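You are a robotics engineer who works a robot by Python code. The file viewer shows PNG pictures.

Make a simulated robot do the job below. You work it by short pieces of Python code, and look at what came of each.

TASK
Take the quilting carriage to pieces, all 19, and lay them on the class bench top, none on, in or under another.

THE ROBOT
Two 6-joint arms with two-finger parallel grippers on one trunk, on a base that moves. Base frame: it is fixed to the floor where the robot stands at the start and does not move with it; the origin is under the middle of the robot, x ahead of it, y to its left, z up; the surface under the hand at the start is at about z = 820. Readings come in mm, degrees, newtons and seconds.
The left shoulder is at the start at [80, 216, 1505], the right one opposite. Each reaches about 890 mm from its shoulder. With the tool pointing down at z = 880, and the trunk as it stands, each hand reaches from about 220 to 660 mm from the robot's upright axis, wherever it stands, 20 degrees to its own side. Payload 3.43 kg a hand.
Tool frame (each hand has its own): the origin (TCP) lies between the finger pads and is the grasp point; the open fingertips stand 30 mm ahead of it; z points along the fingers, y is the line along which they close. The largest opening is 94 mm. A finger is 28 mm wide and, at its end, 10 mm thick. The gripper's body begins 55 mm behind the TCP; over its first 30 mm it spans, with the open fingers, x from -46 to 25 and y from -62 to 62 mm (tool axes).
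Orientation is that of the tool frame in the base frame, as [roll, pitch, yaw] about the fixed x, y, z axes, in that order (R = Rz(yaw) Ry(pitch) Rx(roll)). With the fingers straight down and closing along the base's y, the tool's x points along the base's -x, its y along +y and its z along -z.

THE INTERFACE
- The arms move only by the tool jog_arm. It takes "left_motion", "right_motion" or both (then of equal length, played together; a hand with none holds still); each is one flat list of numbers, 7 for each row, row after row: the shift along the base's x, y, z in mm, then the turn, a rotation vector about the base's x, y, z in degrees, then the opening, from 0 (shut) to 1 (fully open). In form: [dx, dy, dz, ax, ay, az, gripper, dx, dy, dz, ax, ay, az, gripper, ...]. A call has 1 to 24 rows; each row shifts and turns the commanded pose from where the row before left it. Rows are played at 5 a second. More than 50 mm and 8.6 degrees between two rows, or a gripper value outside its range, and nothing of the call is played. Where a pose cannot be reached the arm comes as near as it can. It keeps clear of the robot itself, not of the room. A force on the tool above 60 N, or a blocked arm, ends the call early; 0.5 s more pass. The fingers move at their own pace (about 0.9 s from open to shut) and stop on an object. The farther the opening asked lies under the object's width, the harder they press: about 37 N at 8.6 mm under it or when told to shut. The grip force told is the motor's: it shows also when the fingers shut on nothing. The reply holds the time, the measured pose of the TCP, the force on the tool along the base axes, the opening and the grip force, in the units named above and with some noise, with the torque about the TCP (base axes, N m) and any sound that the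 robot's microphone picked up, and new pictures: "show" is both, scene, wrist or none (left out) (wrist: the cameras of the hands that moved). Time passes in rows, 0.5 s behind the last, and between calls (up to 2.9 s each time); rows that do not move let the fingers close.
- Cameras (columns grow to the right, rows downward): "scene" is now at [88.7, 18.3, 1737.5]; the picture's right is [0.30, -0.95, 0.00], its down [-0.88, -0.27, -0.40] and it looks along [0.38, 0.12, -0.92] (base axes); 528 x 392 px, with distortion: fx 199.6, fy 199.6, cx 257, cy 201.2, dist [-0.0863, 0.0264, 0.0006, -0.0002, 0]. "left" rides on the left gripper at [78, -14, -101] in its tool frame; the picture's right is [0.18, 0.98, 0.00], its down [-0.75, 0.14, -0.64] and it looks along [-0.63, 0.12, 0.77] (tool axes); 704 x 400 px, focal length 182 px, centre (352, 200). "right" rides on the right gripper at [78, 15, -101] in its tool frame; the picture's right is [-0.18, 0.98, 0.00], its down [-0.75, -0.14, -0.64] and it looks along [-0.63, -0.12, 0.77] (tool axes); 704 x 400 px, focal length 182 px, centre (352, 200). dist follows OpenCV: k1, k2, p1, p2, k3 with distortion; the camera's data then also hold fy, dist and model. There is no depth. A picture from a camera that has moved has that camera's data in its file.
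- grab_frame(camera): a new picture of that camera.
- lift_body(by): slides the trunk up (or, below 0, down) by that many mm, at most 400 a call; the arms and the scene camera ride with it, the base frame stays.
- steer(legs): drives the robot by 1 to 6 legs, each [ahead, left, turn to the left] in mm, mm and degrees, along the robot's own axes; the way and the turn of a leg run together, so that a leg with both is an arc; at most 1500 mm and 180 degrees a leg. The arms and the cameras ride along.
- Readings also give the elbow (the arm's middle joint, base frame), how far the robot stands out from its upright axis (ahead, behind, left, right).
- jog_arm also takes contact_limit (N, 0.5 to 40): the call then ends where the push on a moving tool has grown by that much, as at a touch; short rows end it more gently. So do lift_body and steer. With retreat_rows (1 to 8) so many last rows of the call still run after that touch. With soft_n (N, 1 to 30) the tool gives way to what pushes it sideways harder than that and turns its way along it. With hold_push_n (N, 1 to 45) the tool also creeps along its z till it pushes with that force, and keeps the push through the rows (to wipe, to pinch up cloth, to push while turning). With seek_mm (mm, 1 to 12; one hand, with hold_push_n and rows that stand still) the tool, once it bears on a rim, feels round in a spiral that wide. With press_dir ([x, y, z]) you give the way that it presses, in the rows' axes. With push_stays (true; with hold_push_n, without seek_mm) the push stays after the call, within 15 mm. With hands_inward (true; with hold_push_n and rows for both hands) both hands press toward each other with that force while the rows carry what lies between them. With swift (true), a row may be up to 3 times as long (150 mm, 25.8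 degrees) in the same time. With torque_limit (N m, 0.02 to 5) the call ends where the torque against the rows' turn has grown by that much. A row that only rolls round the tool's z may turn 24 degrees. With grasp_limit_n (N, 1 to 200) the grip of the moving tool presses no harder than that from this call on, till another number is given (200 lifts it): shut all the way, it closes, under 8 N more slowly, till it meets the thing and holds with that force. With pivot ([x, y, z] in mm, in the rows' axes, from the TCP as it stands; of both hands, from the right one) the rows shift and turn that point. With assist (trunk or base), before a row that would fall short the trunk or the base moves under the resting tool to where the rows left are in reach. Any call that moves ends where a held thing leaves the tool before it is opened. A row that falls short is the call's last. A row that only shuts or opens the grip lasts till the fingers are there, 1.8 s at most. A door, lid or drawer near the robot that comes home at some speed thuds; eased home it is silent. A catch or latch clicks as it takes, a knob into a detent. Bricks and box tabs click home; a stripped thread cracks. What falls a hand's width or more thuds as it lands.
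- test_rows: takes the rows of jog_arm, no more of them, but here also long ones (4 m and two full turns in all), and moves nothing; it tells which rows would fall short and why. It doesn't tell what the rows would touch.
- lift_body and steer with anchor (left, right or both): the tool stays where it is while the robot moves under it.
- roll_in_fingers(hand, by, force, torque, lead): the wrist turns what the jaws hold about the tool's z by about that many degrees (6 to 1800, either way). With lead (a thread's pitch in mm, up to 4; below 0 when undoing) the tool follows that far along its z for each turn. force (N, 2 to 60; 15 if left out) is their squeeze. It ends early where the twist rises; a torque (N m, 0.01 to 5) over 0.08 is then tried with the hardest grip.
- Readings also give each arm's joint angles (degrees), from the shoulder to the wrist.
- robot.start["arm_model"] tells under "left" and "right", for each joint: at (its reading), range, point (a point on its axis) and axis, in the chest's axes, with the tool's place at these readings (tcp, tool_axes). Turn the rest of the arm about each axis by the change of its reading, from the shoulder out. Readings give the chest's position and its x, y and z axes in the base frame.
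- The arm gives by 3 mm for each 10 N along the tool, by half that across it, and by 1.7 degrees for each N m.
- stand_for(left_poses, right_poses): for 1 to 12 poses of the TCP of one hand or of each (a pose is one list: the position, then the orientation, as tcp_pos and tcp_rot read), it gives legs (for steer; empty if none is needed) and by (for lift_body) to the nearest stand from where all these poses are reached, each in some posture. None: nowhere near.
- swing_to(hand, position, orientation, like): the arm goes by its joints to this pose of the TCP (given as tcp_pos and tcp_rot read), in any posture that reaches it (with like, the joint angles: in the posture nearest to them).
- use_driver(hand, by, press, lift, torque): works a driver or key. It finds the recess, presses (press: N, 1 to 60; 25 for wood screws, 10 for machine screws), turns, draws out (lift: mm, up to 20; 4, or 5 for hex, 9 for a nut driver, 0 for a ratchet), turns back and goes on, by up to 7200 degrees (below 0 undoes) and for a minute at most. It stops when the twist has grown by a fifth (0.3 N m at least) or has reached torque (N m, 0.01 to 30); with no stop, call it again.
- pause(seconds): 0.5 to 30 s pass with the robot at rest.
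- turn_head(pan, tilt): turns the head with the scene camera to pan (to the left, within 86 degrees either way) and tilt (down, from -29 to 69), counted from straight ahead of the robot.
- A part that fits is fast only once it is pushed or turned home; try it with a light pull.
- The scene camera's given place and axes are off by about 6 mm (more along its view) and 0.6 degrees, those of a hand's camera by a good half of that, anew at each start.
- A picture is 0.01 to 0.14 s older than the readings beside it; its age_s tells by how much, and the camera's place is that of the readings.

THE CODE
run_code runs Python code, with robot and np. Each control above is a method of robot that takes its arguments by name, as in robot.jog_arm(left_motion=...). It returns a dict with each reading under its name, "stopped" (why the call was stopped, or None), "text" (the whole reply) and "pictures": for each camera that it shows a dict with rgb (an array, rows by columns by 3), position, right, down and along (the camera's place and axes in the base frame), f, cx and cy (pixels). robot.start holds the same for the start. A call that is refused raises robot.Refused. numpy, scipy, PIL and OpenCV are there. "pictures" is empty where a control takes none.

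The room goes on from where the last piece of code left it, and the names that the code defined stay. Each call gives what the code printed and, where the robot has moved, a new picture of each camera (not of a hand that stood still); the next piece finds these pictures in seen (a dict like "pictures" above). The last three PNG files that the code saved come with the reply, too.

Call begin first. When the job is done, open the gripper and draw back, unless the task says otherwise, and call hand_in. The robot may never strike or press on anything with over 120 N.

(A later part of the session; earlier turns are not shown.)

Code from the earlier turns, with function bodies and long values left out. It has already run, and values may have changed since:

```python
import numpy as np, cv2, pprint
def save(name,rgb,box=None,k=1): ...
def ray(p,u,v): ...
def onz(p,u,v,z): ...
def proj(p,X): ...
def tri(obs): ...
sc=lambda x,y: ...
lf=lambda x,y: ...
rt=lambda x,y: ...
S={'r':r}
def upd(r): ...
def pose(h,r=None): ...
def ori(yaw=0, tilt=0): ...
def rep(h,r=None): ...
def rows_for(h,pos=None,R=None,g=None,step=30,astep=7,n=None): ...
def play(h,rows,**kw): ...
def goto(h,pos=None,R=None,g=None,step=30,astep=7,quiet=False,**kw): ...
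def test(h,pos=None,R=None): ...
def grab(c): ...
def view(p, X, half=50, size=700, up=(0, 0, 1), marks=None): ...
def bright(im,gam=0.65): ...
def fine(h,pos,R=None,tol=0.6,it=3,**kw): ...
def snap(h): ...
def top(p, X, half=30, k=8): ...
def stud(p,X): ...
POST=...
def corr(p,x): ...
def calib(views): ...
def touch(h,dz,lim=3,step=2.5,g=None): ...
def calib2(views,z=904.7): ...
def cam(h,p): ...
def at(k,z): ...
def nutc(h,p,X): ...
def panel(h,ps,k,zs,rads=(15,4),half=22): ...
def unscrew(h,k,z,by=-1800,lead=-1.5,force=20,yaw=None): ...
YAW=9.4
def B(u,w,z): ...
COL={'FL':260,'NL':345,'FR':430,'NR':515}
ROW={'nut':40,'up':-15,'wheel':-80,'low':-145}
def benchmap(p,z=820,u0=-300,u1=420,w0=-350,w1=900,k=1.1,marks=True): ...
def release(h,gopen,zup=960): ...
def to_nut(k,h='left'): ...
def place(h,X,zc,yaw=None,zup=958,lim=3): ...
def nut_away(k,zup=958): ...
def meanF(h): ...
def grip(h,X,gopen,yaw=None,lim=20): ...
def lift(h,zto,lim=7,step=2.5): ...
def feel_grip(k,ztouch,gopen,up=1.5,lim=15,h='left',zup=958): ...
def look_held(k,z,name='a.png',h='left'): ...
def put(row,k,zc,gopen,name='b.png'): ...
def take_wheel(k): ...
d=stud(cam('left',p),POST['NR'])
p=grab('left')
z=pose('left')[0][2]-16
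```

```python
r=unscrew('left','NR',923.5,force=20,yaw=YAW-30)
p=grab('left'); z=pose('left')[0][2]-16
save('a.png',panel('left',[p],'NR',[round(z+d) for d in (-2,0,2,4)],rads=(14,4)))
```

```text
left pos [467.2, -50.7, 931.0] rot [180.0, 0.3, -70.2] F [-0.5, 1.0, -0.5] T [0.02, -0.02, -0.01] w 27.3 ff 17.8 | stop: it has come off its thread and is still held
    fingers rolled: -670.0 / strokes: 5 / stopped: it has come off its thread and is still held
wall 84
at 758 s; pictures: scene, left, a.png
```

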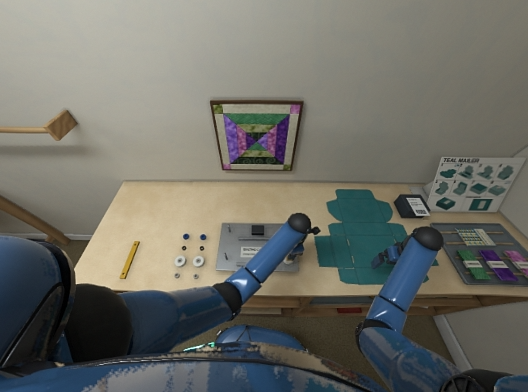

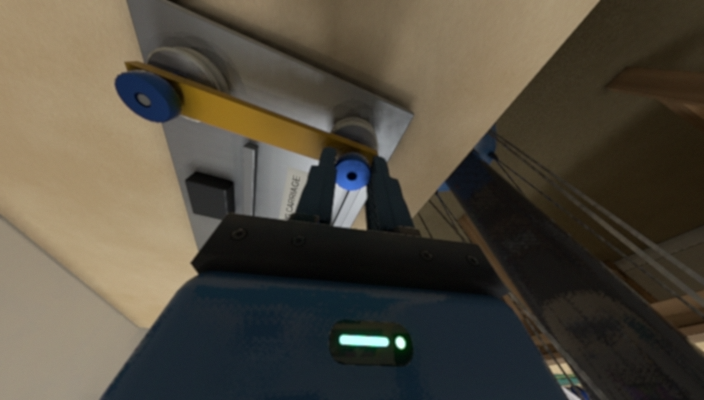

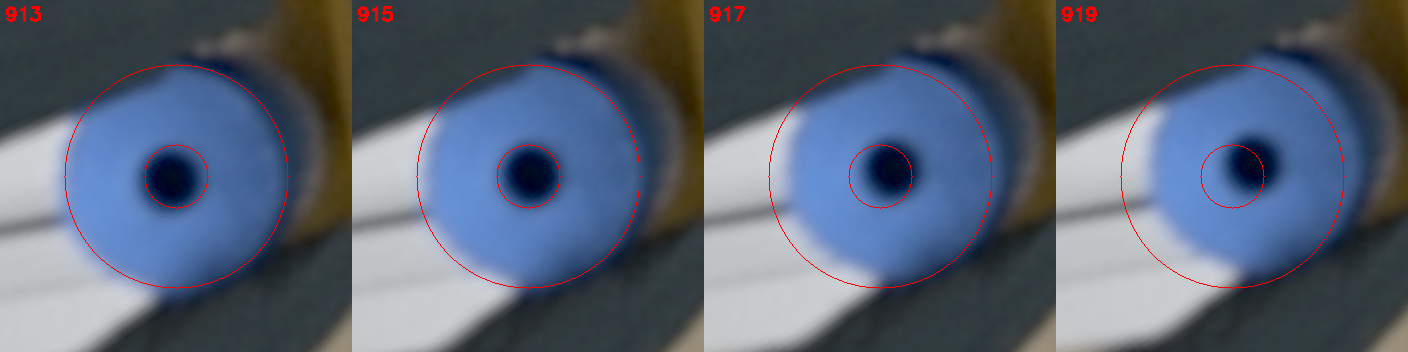

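```python
test('left',B(ROW['nut'],COL['NR'],845),ori(YAW,0))
if nut_away('NR') and put('nut','NR',853,0.48):
    POST['FR'][:2]+=[0.8,-0.8]
    r=to_nut('FR')
    p=grab('left');save('a.png',p['rgb'],(200,60,500,260),3)
    d=stud(cam('left',p),POST['FR']); print(onz(cam('left',p),*d[0],904.7))
```

```text
every row is in reach
left pos [466.8, -50.7, 957.3] rot [180.0, 0.3, -70.2] F [-0.9, -0.1, -0.3] T [0.02, -0.02, -0.03] w 27.3 ff 17.6 | stop: None
    left joints allow a turn about the tool's z of: [310.0, -20.0]
left pos [469.0, 609.3, 854.0] rot [-179.7, 0.1, -170.9] F [0.0, -0.1, 1.4] T [-0.01, 0.03, 0.0] w 27.3 ff 17.5 | stop: stopped in row 14 (left hand): the force on the tool changed by as much as was asked; the commanded pose now lies on the row's line, as far along as the tool got
    left joints allow a turn about the tool's z of: [130.0, -200.0] / stopped in row 14 (left hand): the force on the tool changed by as much as was asked; the commanded pose now lies on the row's line, as far along as the tool got
touch z 854.0 854.0 expected 853
left pos [468.7, 609.2, 853.7] rot [-179.7, 0.1, -170.9] F [0.1, 0.0, -0.6] T [-0.02, 0.01, -0.02] w 45.1 ff 0.0 | stop: None
    left joints allow a turn about the tool's z of: [130.0, -200.0]
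left pos [607.5, -28.9, 958.0] rot [180.0, 0.1, -170.4] F [-0.1, -0.3, -0.3] T [0.02, 0.0, 0.0] w 51.2 ff 0.1 | stop: None
    left joints allow a turn about the tool's z of: [200.0, -130.0]
stud seen at [607.  -28.3 904.7] model [605.4 -28.  904.7]
left pos [603.0, -28.8, 918.8] rot [180.0, 0.1, -170.6] F [-0.4, 0.1, 0.6] T [-0.02, -0.01, -0.01] w 51.2 ff 0.1 | stop: None
    left joints allow a turn about the tool's z of: [200.0, -130.0]
[605.9 -28.7 904.7]
at 788 s; pictures: scene, left, b.png, a.png
```

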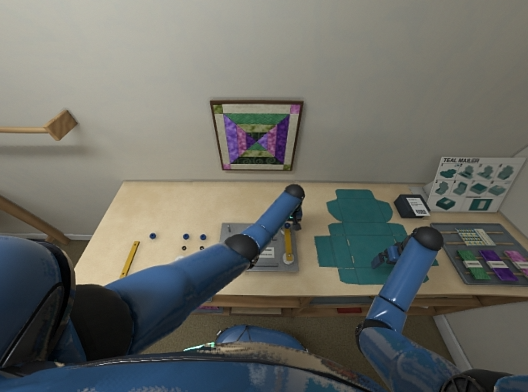

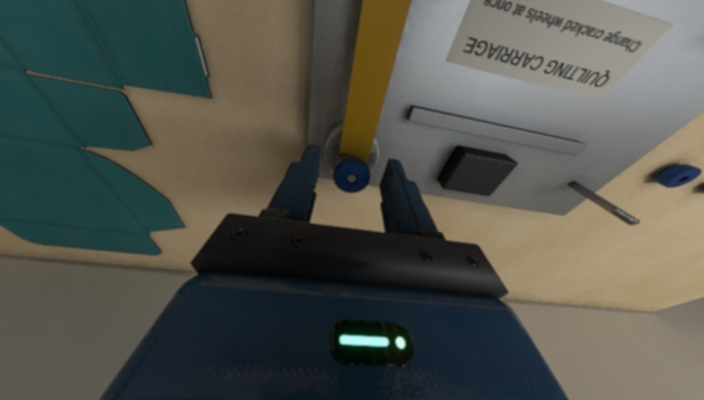

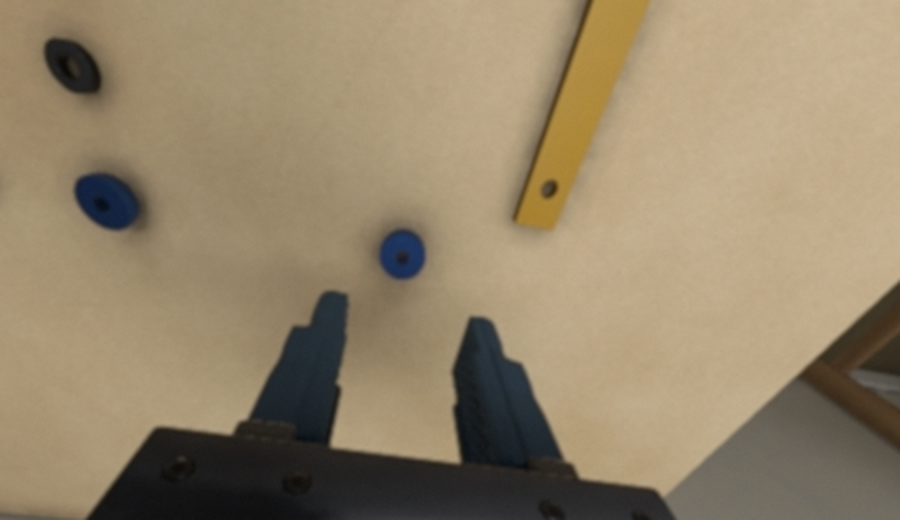

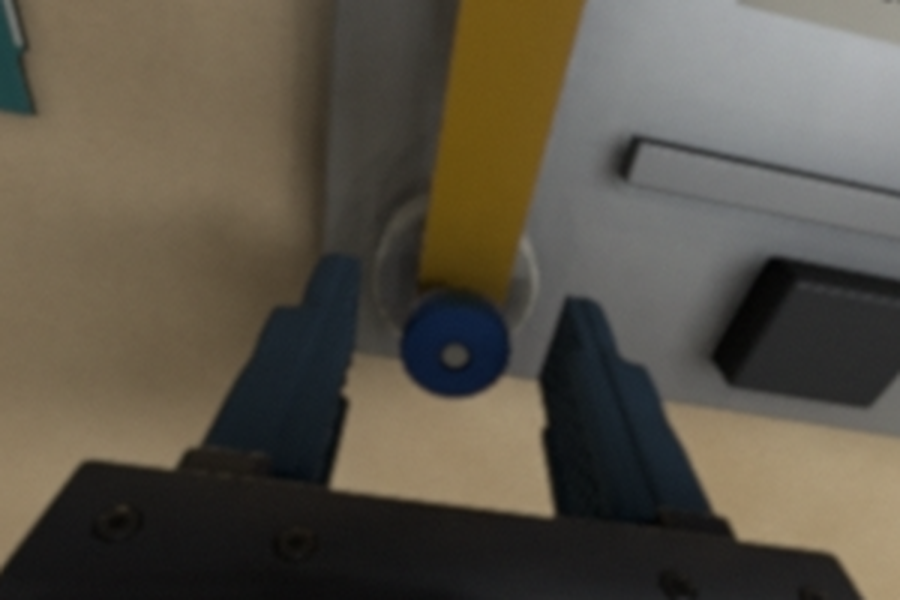

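```python
r=unscrew('left','FR',920,force=25,yaw=YAW-20)
if not r['stopped']:
    r=unscrew('left','FR',920+1.5*abs(r['fingers rolled'])/360,force=20,yaw=YAW-20)
p=grab('left'); z=pose('left')[0][2]-16
save('a.png',panel('left',[p],'FR',[round(z+d) for d in (-2,0,2,4)],rads=(14,4)))
```

```text
left pos [604.0, -26.8, 924.0] rot [-179.5, 0.3, -60.3] F [0.3, -0.1, -0.9] T [0.01, 0.03, -0.01] w 42.4 ff 0.1 | stop: None
    fingers rolled: -850.0 / strokes: 6
wall 121
left pos [604.5, -28.2, 931.5] rot [-179.8, -0.4, -60.3] F [-1.2, 0.9, -0.3] T [-0.02, 0.03, 0.02] w 27.3 ff 17.3 | stop: it has come off its thread and is still held
    fingers rolled: -670.0 / strokes: 5 / stopped: it has come off its thread and is still held
wall 94
at 904 s; pictures: scene, left, a.png
```

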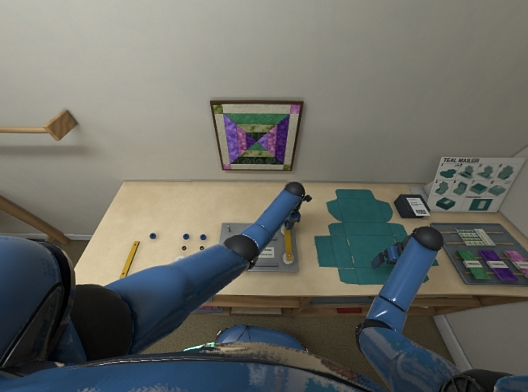

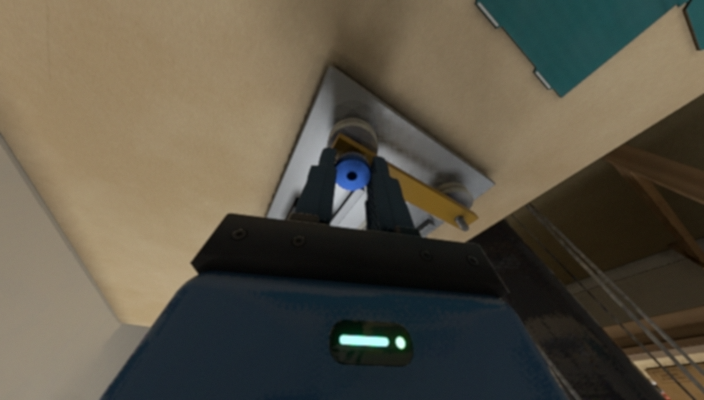

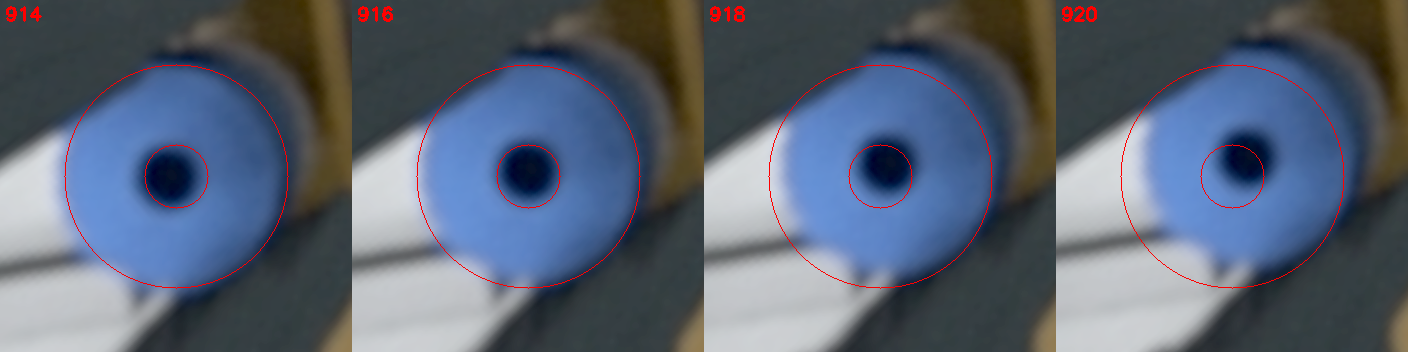

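```python
if nut_away('FR') and put('nut','FR',853.5,0.48):
    M=(POST['FR']+POST['NR'])/2
    goto('left',np.r_[M[:2],958],ori(YAW,0),g=0.5)
    fine('left',np.r_[M[:2],935],ori(YAW,0))
    if grip('left',np.r_[M[:2],906.5],0.5,lim=30):
        ok=lift('left',957)
        p=grab('left');save('a.png',p['rgb'],(150,0,550,260),2)
test('left',B(-95,648,843),ori(YAW,0))
```

```text
left pos [604.8, -29.1, 955.3] rot [-179.8, -0.4, -60.3] F [-0.6, 0.2, 1.2] T [-0.01, 0.01, -0.01] w 27.3 ff 17.6 | stop: None
    left joints allow a turn about the tool's z of: [310.0, -20.0]
left pos [485.5, 526.9, 853.0] rot [-179.9, -0.2, -170.8] F [-0.7, 0.0, 0.7] T [0.08, 0.05, 0.01] w 27.3 ff 17.5 | stop: stopped in row 14 (left hand): the force on the tool changed by as much as was asked; the commanded pose now lies on the row's line, as far along as the tool got
    left joints allow a turn about the tool's z of: [140.0, -200.0] / stopped in row 14 (left hand): the force on the tool changed by as much as was asked; the commanded pose now lies on the row's line, as far along as the tool got
touch z 853.0 854.2 expected 853.5
left pos [484.0, 526.1, 853.9] rot [-179.9, -0.2, -170.8] F [0.5, -0.3, 0.1] T [0.0, 0.0, 0.0] w 45.3 ff 0.1 | stop: None
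    left joints allow a turn about the tool's z of: [140.0, -200.0]
left pos [537.2, -42.1, 957.3] rot [179.8, 0.2, -170.8] F [-0.4, -0.2, -1.2] T [0.02, -0.01, 0.02] w 47.3 ff 0.0 | stop: None
    left joints allow a turn about the tool's z of: [210.0, -130.0]
left pos [536.8, -39.6, 906.0] rot [179.9, 0.1, -170.5] F [0.3, -0.2, 0.9] T [-0.01, 0.0, -0.02] w 47.3 ff 0.0 | stop: None
    left joints allow a turn about the tool's z of: [210.0, -130.0]
F [0.7 0.2 0.9] w 23.4 ff 27.8
left pos [538.3, -39.6, 958.0] rot [179.7, -0.3, -170.4] F [-1.1, 0.4, -1.2] T [-0.03, 0.03, -0.01] w 23.4 ff 27.2 | stop: None
    left joints allow a turn about the tool's z of: [210.0, -130.0]
every row is in reach
at 941 s; pictures: scene, left, b.png, a.png
```

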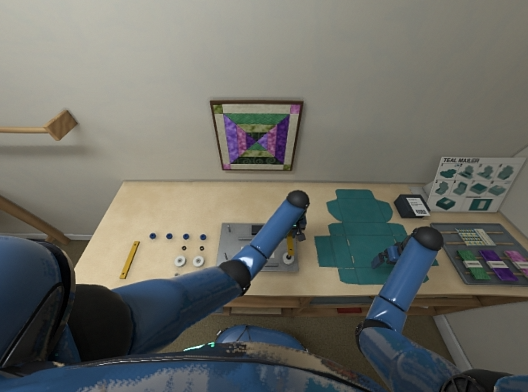

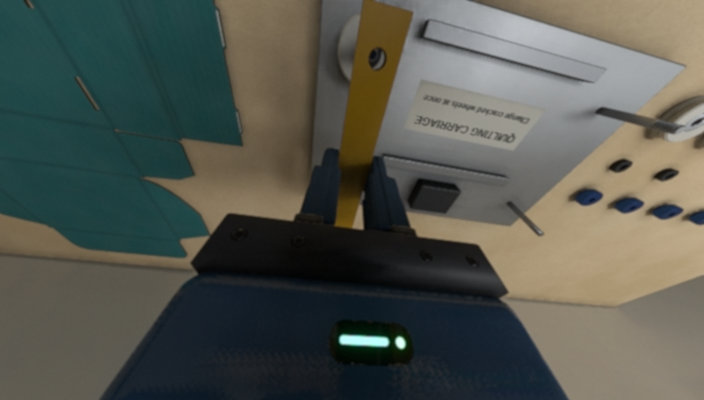

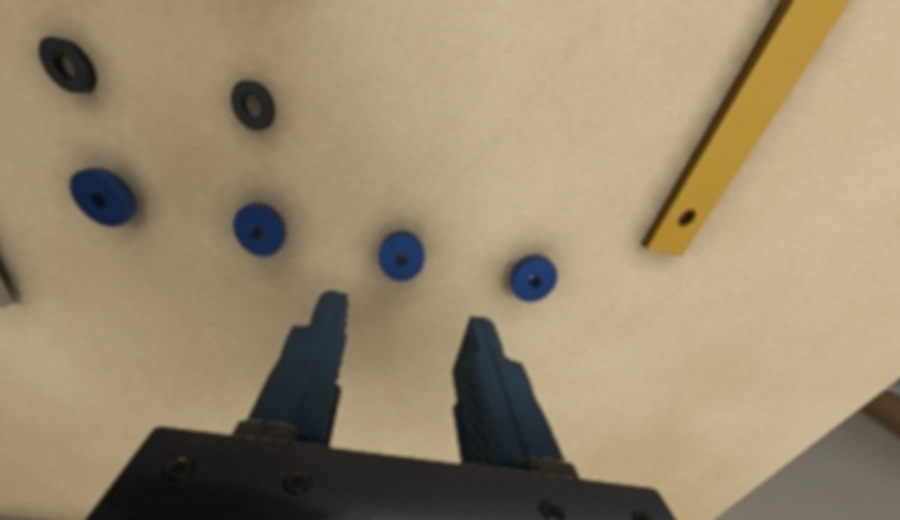

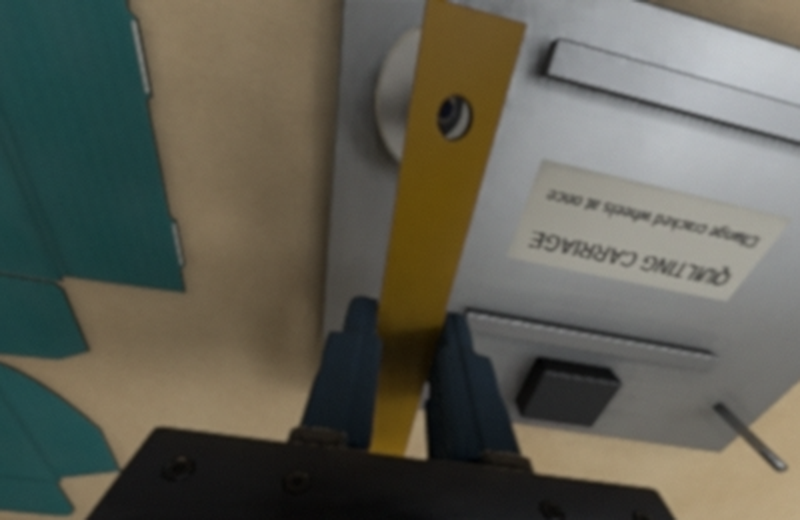

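```python
test('left',B(-88,648,843),ori(YAW,0))
ok=place('left',B(-88,648,0),850.5)
if ok:
    release('left',0.40,zup=958)
    p=snap('left');save('a.png',p['rgb'],None,1.5)
    for k in ('NR','FR'):
        ok=feel_grip(k,897,0.38,up=1.0) and lift('left',955) and 17<S['r']['left_grip_width']<22
        if not ok: break
        look_held(k,866,'c.png')
        ok=put('up',k,850.5,0.36)
        if not ok: break
print(ok)
```

```text
every row is in reach
left pos [319.9, 717.6, 849.5] rot [179.9, 0.0, -170.9] F [-0.8, 0.9, 0.4] T [-0.02, -0.03, 0.03] w 23.4 ff 27.6 | stop: stopped in row 13 (left hand): the force on the tool changed by as much as was asked; the commanded pose now lies on the row's line, as far along as the tool got
    left joints allow a turn about the tool's z of: [110.0, -220.0] / stopped in row 13 (left hand): the force on the tool changed by as much as was asked; the commanded pose now lies on the row's line, as far along as the tool got
touch z 849.5 849.4 expected 850.5
left pos [321.9, 717.7, 850.3] rot [179.9, 0.0, -170.8] F [0.0, 0.5, 1.1] T [-0.02, -0.01, 0.03] w 37.4 ff 0.2 | stop: None
    left joints allow a turn about the tool's z of: [110.0, -220.0]
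left pos [468.9, -51.1, 897.6] rot [-179.8, -0.4, -170.7] F [-0.9, 0.4, 0.9] T [0.0, -0.03, 0.02] w 35.3 ff 0.2 | stop: stopped in row 8 (left hand): the force on the tool changed by as much as was asked; the commanded pose now lies on the row's line, as far along as the tool got
    left joints allow a turn about the tool's z of: [210.0, -120.0] / stopped in row 8 (left hand): the force on the tool changed by as much as was asked; the commanded pose now lies on the row's line, as far along as the tool got
left pos [467.7, -50.8, 898.1] rot [-179.8, 0.1, -170.6] F [-0.6, -0.5, 0.2] T [0.0, -0.01, -0.03] w 35.3 ff 0.0 | stop: None
    left joints allow a turn about the tool's z of: [210.0, -120.0]
F [-0.1  0.2  0.3] w 19.3 ff 13.2
left pos [466.6, -50.2, 956.0] rot [-179.9, 0.0, -170.2] F [-0.1, -0.4, 0.0] T [-0.01, -0.04, 0.01] w 19.3 ff 12.7 | stop: None
    left joints allow a turn about the tool's z of: [210.0, -120.0]
left pos [417.6, 599.8, 850.5] rot [179.9, 0.0, -170.8] F [-0.4, -0.2, 0.4] T [0.02, -0.02, 0.01] w 19.3 ff 13.4 | stop: stopped in row 14 (left hand): the force on the tool changed by as much as was asked; the commanded pose now lies on the row's line, as far along as the tool got
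    left joints allow a turn about the tool's z of: [130.0, -210.0] / stopped in row 14 (left hand): the force on the tool changed by as much as was asked; the commanded pose now lies on the row's line, as far along as the tool got
touch z 850.5 850.5 expected 850.5
left pos [417.9, 599.6, 850.2] rot [179.9, 0.0, -170.8] F [1.5, 0.7, 0.4] T [0.0, 0.03, -0.02] w 34.3 ff 0.0 | stop: None
    left joints allow a turn about the tool's z of: [130.0, -210.0]
left pos [607.0, -29.3, 897.9] rot [180.0, 0.1, -170.7] F [-0.7, 0.3, 0.6] T [-0.01, 0.02, -0.03] w 35.3 ff 0.1 | stop: stopped in row 9 (left hand): the force on the tool changed by as much as was asked; the commanded pose now lies on the row's line, as far along as the tool got
    left joints allow a turn about the tool's z of: [200.0, -130.0] / stopped in row 9 (left hand): the force on the tool changed by as much as was asked; the commanded pose now lies on the row's line, as far along as the tool got
left pos [605.2, -27.4, 900.7] rot [179.9, 0.2, -170.6] F [-1.1, -0.1, 0.2] T [-0.02, 0.02, 0.0] w 35.3 ff 0.1 | stop: None
    left joints allow a turn about the tool's z of: [200.0, -130.0]
F [-0.7  0.4  0.4] w 19.3 ff 12.3
left pos [604.5, -28.2, 954.9] rot [179.8, 0.1, -170.6] F [0.1, -0.4, -0.6] T [0.02, 0.0, -0.03] w 19.3 ff 12.5 | stop: None
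    left joints allow a turn about the tool's z of: [200.0, -130.0]
left pos [427.3, 516.4, 852.1] rot [-179.9, -0.1, -170.7] F [0.2, 0.8, 1.2] T [0.01, 0.01, -0.02] w 19.3 ff 12.1 | stop: stopped in row 13 (left hand): the force on the tool changed by as much as was asked; the commanded pose now lies on the row's line, as far along as the tool got
    left joints allow a turn about the tool's z of: [140.0, -200.0] / stopped in row 13 (left hand): the force on the tool changed by as much as was asked; the commanded pose now lies on the row's line, as far along as the tool got
touch z 852.1 852.1 expected 850.5
left pos [427.5, 516.3, 851.8] rot [-179.9, -0.1, -170.7] F [-0.5, 0.3, 0.4] T [0.0, 0.03, 0.0] w 34.3 ff 0.1 | stop: None
    left joints allow a turn about the tool's z of: [140.0, -200.0]
True
at 1031 s; pictures: scene, left, a.png, c.png, b.png
```

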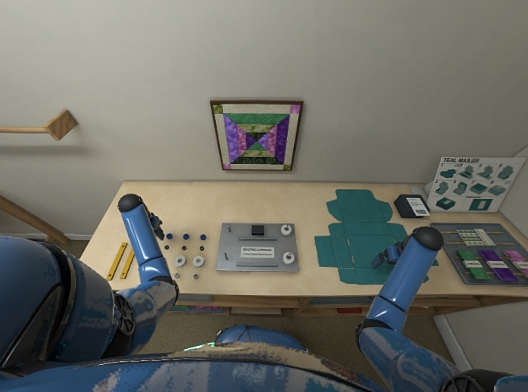

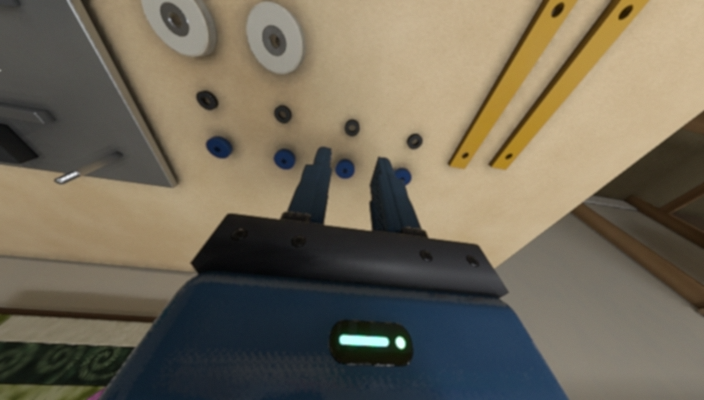

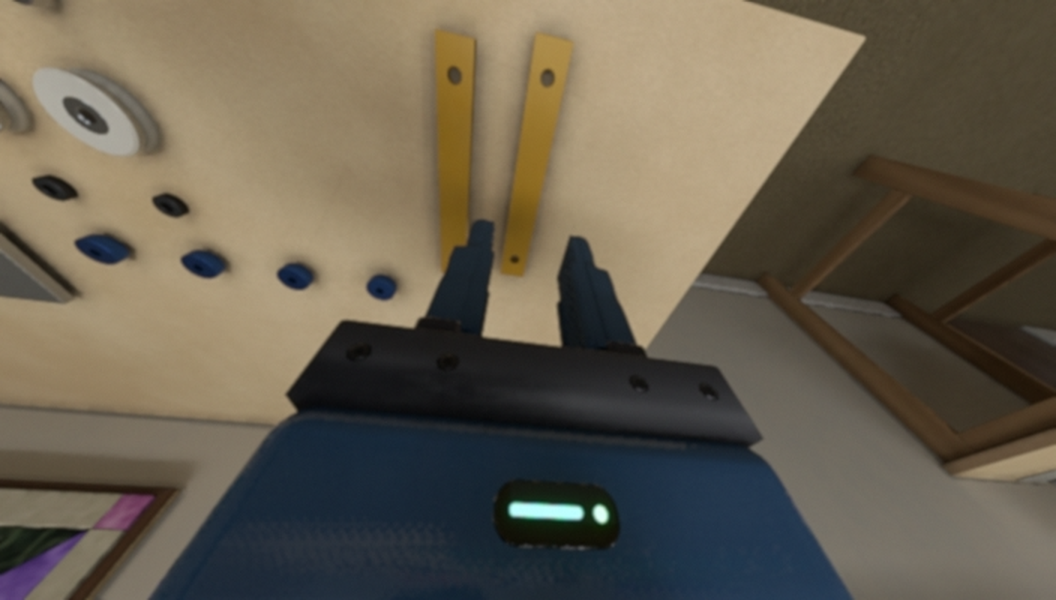

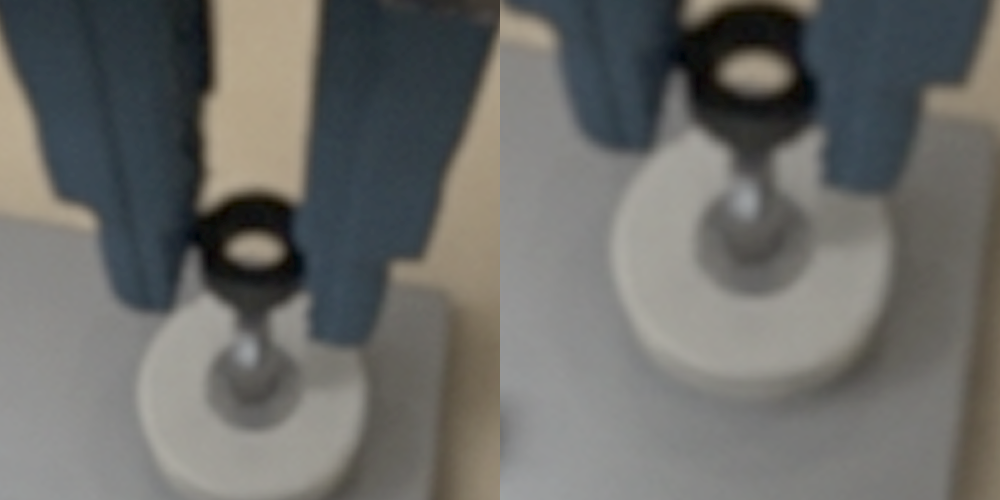

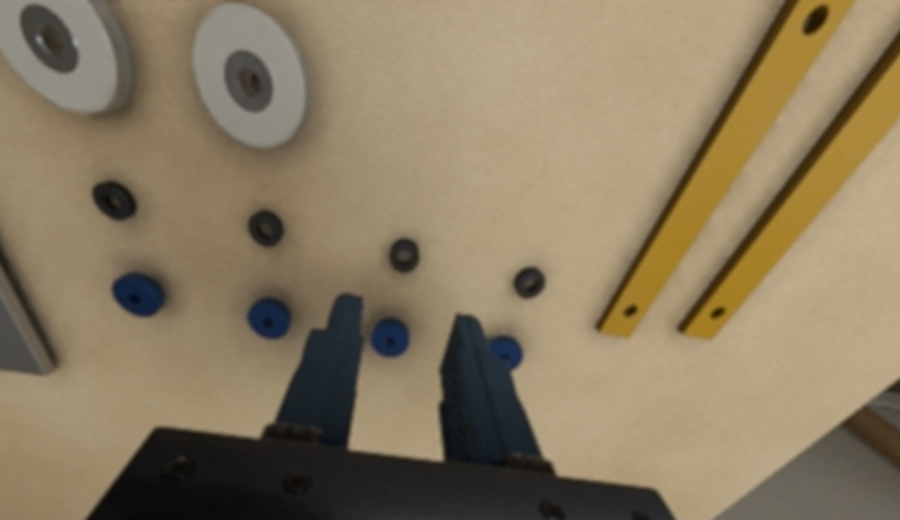

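```python
for k in ('NR','FR'):
    ok=take_wheel(k)
    if not ok: break
    look_held(k,850,'a.png' if k=='NR' else 'c.png')
    ok=put('wheel',k,851,0.66)
    if not ok: break
print(ok)
```

```text
left pos [468.1, -49.0, 883.0] rot [-179.7, -0.1, -170.4] F [0.0, -0.3, 0.6] T [0.01, 0.06, 0.01] w 67.2 ff 0.0 | stop: None
    left joints allow a turn about the tool's z of: [210.0, -120.0]
F [-0.1 -0.  -0.2] w 49.3 ff 17.3
left pos [467.3, -50.0, 954.5] rot [179.8, -0.3, -170.7] F [-0.5, -0.5, -1.2] T [-0.01, -0.04, 0.01] w 49.3 ff 16.9 | stop: None
    left joints allow a turn about the tool's z of: [210.0, -120.0]
left pos [350.2, 589.4, 851.5] rot [179.9, -0.1, -170.3] F [-0.1, 0.0, -0.2] T [-0.03, 0.0, -0.02] w 49.3 ff 17.2 | stop: stopped in row 13 (left hand): the force on the tool changed by as much as was asked; the commanded pose now lies on the row's line, as far along as the tool got
    left joints allow a turn about the tool's z of: [120.0, -210.0] / stopped in row 13 (left hand): the force on the tool changed by as much as was asked; the commanded pose now lies on the row's line, as far along as the tool got
touch z 851.5 850.5 expected 851
left pos [350.0, 589.2, 850.2] rot [179.9, -0.1, -170.3] F [-0.6, 0.2, 0.0] T [0.04, 0.03, 0.02] w 62.4 ff 0.1 | stop: None
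    left joints allow a turn about the tool's z of: [120.0, -210.0]
left pos [604.4, -27.9, 879.1] rot [-179.7, 0.2, -170.8] F [0.6, -0.6, -0.4] T [0.01, 0.02, 0.01] w 67.2 ff 0.1 | stop: None
    left joints allow a turn about the tool's z of: [200.0, -130.0]
F [-0.1  1.1  0.8] w 49.4 ff 17.5
left pos [606.1, -28.7, 955.6] rot [-179.7, 0.2, -170.8] F [-0.4, -0.2, -1.0] T [0.0, 0.0, 0.01] w 49.4 ff 17.1 | stop: None
    left joints allow a turn about the tool's z of: [200.0, -130.0]
left pos [364.3, 502.9, 848.8] rot [180.0, -0.3, -170.8] F [0.3, 0.3, 0.7] T [-0.04, -0.02, 0.01] w 49.4 ff 17.0 | stop: stopped in row 14 (left hand): the force on the tool changed by as much as was asked; the commanded pose now lies on the row's line, as far along as the tool got
    left joints allow a turn about the tool's z of: [130.0, -200.0] / stopped in row 14 (left hand): the force on the tool changed by as much as was asked; the commanded pose now lies on the row's line, as far along as the tool got
touch z 848.8 848.8 expected 851
left pos [363.3, 502.5, 850.4] rot [-180.0, -0.2, -170.8] F [0.4, 0.7, 0.9] T [-0.03, -0.05, -0.02] w 61.9 ff 0.0 | stop: None
    left joints allow a turn about the tool's z of: [130.0, -200.0]
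True
at 1105 s; pictures: scene, left, a.png, c.png, b.png
```

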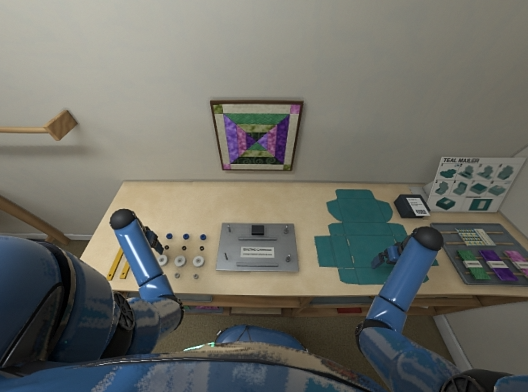

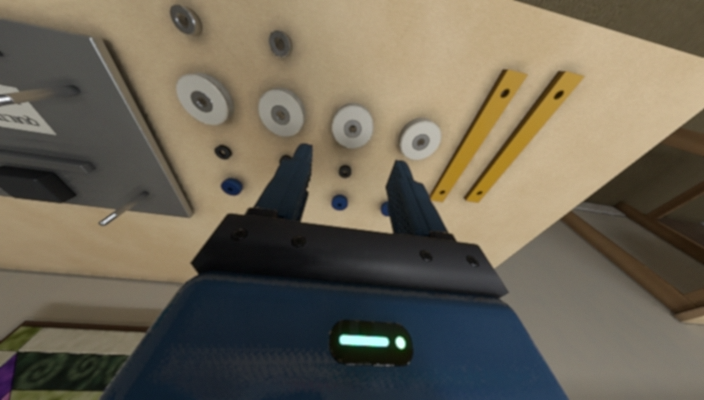

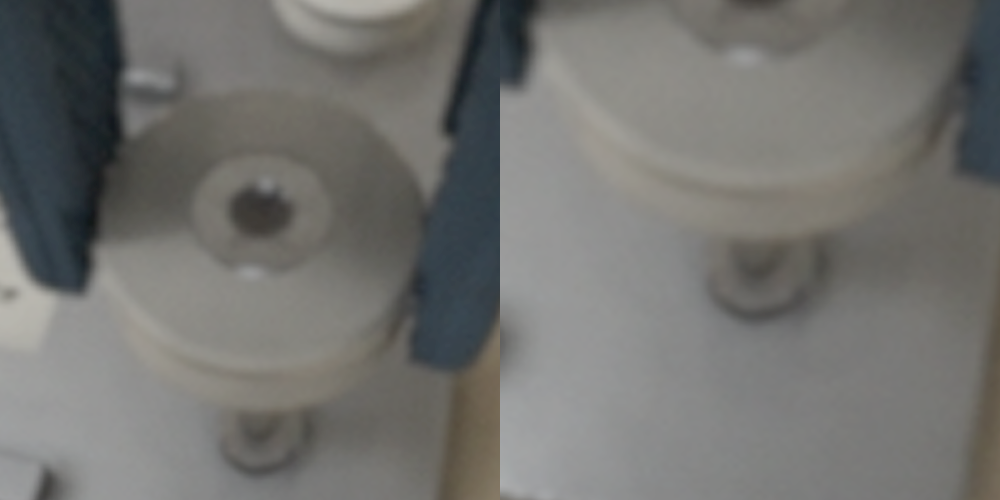

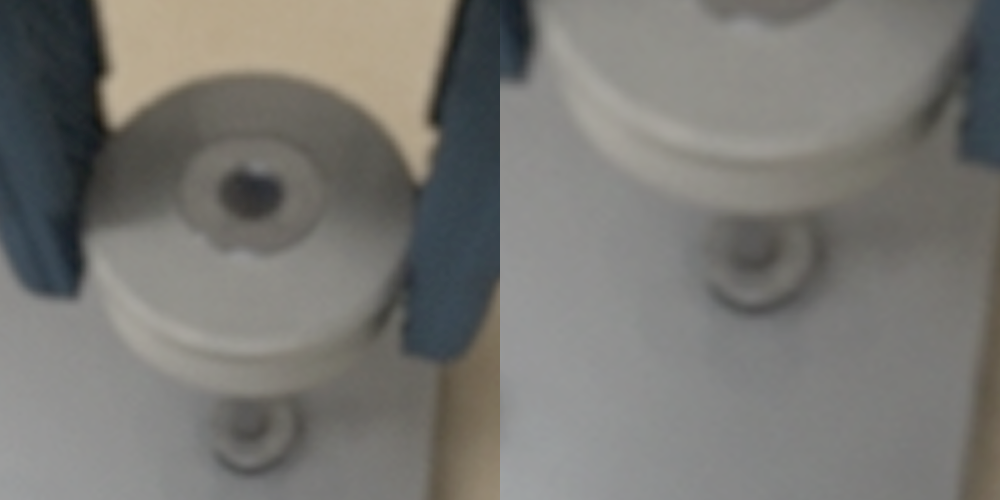

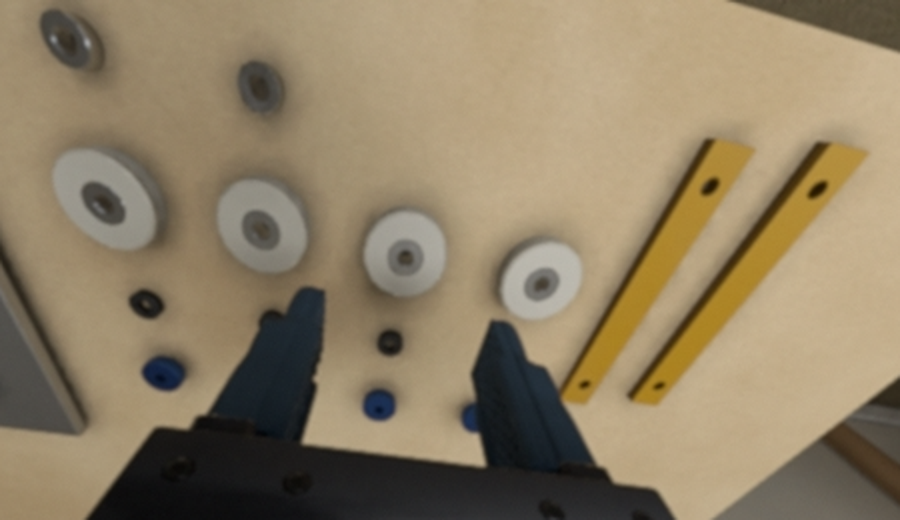

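```python
test('left',at('FR',861),ori(YAW,0))
for k in ('NR','FR'):
    ok=feel_grip(k,868.5,0.38,up=1.0) and lift('left',955,lim=6) and 17<S['r']['left_grip_width']<22
    if not ok: break
    look_held(k,845,'a.png' if k=='NR' else 'c.png')
    ok=put('low',k,850.5,0.36)
    if not ok: break
print(ok)
```

```text
left hand would fall short: row 8 (row 8: the arm is stretched; short by 4.0 mm and 0.0 degrees; the last pose is in reach with the trunk moved by -150.0 mm; with assist the robot looks for a place from which the rows are in reach)
left pos [468.6, -50.7, 867.8] rot [-179.8, 0.2, -170.5] F [-0.4, 0.5, 0.8] T [0.0, 0.02, 0.02] w 35.6 ff 0.0 | stop: stopped in row 10 (left hand): the force on the tool changed by as much as was asked; the commanded pose now lies on the row's line, as far along as the tool got
    left joints allow a turn about the tool's z of: [210.0, -120.0] / stopped in row 10 (left hand): the force on the tool changed by as much as was asked; the commanded pose now lies on the row's line, as far along as the tool got
left pos [466.5, -50.5, 870.0] rot [179.8, 0.1, -170.5] F [-0.5, -0.1, 0.4] T [-0.03, 0.0, -0.01] w 35.6 ff 0.1 | stop: None
    left joints allow a turn about the tool's z of: [210.0, -120.0]
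F [-0.2  0.   0.7] w 19.2 ff 12.8
left pos [467.3, -50.4, 953.9] rot [-179.9, 0.0, -170.6] F [-0.2, 0.5, -0.4] T [-0.01, 0.0, 0.03] w 19.2 ff 12.3 | stop: None
    left joints allow a turn about the tool's z of: [210.0, -120.0]
left pos [287.7, 577.8, 853.2] rot [179.8, -0.1, -170.6] F [0.0, -0.2, 0.2] T [-0.02, 0.03, 0.01] w 19.2 ff 12.9 | stop: stopped in row 10 (left hand): the force on the tool changed by as much as was asked; the commanded pose now lies on the row's line, as far along as the tool got
    left joints allow a turn about the tool's z of: [120.0, -220.0] / stopped in row 10 (left hand): the force on the tool changed by as much as was asked; the commanded pose now lies on the row's line, as far along as the tool got
touch z 853.2 853.2 expected 850.5
left pos [287.8, 577.9, 853.0] rot [-179.7, -0.1, -170.5] F [-0.6, -0.7, -0.1] T [0.0, -0.03, -0.02] w 34.4 ff 0.1 | stop: None
    left joints allow a turn about the tool's z of: [120.0, -220.0]
left pos [605.7, -27.9, 868.9] rot [-179.6, 0.4, -170.5] F [-0.6, 1.0, 1.0] T [0.05, 0.04, 0.01] w 35.3 ff 0.1 | stop: stopped in row 10 (left hand): the force on the tool changed by as much as was asked; the commanded pose now lies on the row's line, as far along as the tool got
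    left joints allow a turn about the tool's z of: [200.0, -130.0] / stopped in row 10 (left hand): the force on the tool changed by as much as was asked; the commanded pose now lies on the row's line, as far along as the tool got
left pos [604.7, -26.3, 870.8] rot [-179.7, 0.2, -171.1] F [0.3, -0.1, 0.3] T [0.02, 0.03, -0.03] w 35.3 ff 0.1 | stop: None
    left joints allow a turn about the tool's z of: [0.0, 0.0]
F [-0.8 -2.7  0.5] w 19.4 ff 12.6
F [-0.9 -2.7  0.2] w 19.4 ff 12.9
F [-0.2 -1.   0. ] w 19.4 ff 12.6
left pos [606.3, -27.3, 957.3] rot [-179.7, 0.1, -171.0] F [-0.4, -0.6, -0.6] T [0.0, 0.04, -0.04] w 19.4 ff 12.8 | stop: None
    left joints allow a turn about the tool's z of: [200.0, -130.0]
left pos [300.9, 496.5, 850.8] rot [-180.0, 0.1, -170.6] F [-0.2, -0.2, 0.4] T [0.01, 0.01, 0.02] w 19.4 ff 12.2 | stop: stopped in row 12 (left hand): the force on the tool changed by as much as was asked; the commanded pose now lies on the row's line, as far along as the tool got
    left joints allow a turn about the tool's z of: [130.0, -210.0] / stopped in row 12 (left hand): the force on the tool changed by as much as was asked; the commanded pose now lies on the row's line, as far along as the tool got
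touch z 850.8 850.8 expected 850.5
left pos [301.2, 496.5, 850.5] rot [-180.0, 0.1, -170.6] F [0.7, -0.4, 0.6] T [0.03, -0.02, -0.01] w 34.3 ff 0.0 | stop: None
    left joints allow a turn about the tool's z of: [130.0, -210.0]
True
at 1188 s; pictures: scene, left, a.png, c.png, b.png
```

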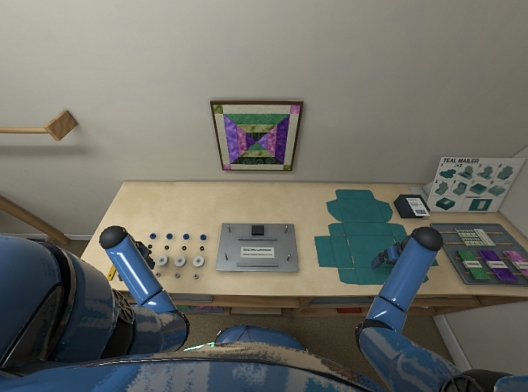

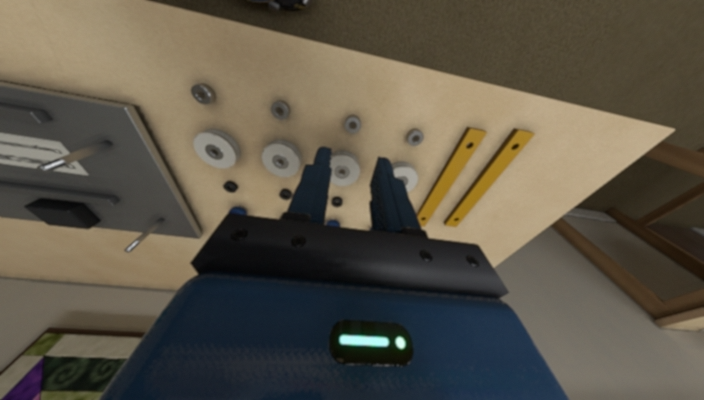

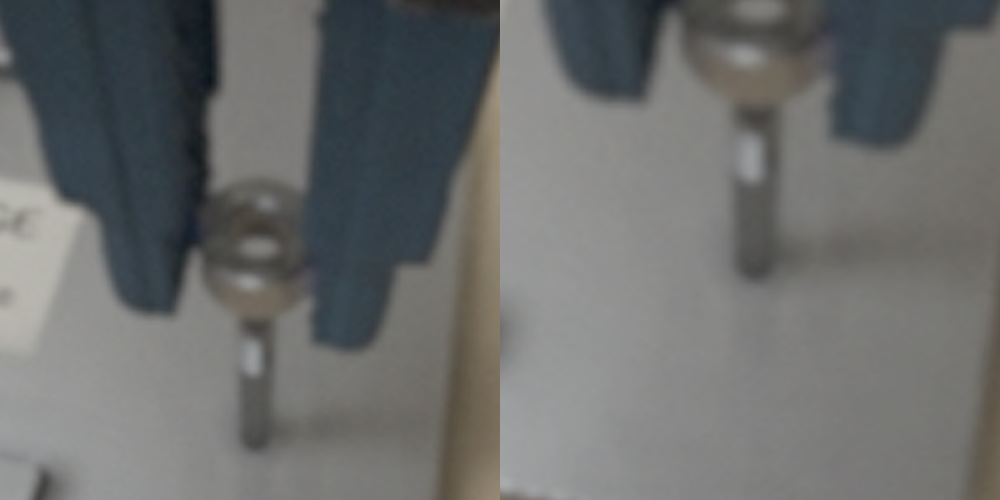

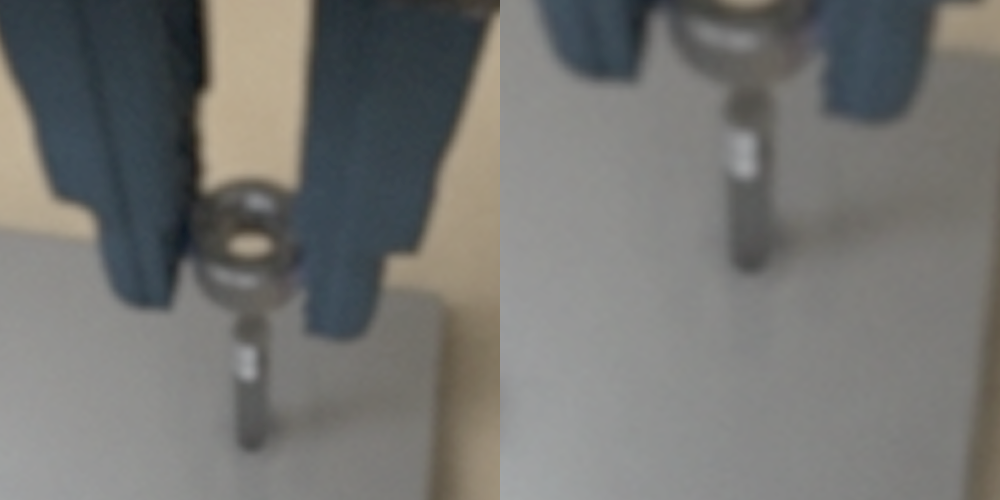

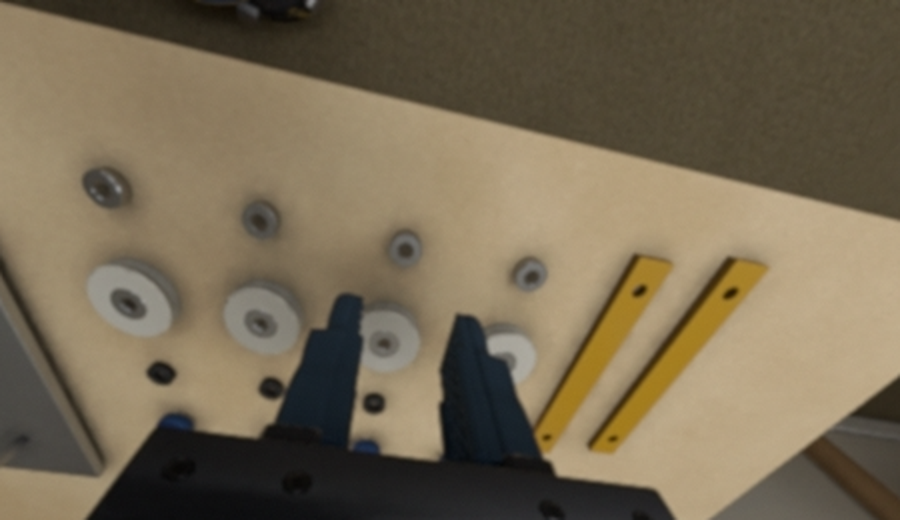

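```python
goto('left',B(0,420,962),ori(YAW,0),g=1.0)
upd(robot.lift_body(by=64)); rep('left'); rep('right')
goto('left',B(10,420,1030),ori(YAW,0))
pL=snap('left')
goto('right',B(70,-20,985),ori(YAW,0))
pR=snap('right')
save('a.png',np.vstack([pL['rgb'],pR['rgb']]),None,1.8)
ims=[]
for pan,tilt in [(85,20),(-85,20)]:
    r=upd(robot.turn_head(pan=pan,tilt=tilt)); ims.append(r['pictures']['scene']['rgb'])
save('b.png',np.hstack(ims),None,1.7)
upd(robot.turn_head(pan=10,tilt=52))
save('c.png',bright(top(cam('right',pR),B(75,0,853),70,6)[0]))
```

```text
left pos [446.9, 510.1, 962.6] rot [179.9, -0.4, -170.7] F [0.4, -0.3, 0.1] T [0.02, -0.01, 0.0] w 94.2 ff 0.0 | stop: None
    left joints allow a turn about the tool's z of: [140.0, -200.0]
left pos [446.7, 509.8, 1026.3] rot [179.9, -0.4, -170.7] F [-0.2, 0.0, -0.1] T [-0.01, 0.0, -0.04] w 94.2 ff 0.0 | stop: None
right pos [450.0, -420.7, 1040.7] rot [-179.9, 0.2, 179.9] F [-0.7, 1.0, 0.9] T [0.02, 0.01, 0.0] w 94.0 ff 0.1 | stop: None
left pos [456.6, 510.4, 1030.8] rot [180.0, 0.0, -170.5] F [0.4, -0.4, 0.2] T [0.0, 0.01, -0.02] w 94.2 ff 0.0 | stop: None
    left joints allow a turn about the tool's z of: [140.0, -200.0]
right pos [587.2, 86.9, 984.4] rot [-179.9, 0.1, -170.9] F [0.4, 0.4, 0.0] T [-0.02, -0.02, -0.02] w 94.0 ff 0.1 | stop: None
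    right joints allow a turn about the tool's z of: [150.0, -190.0]
at 1203 s; pictures: scene, right, left, a.png, b.png, c.png
```

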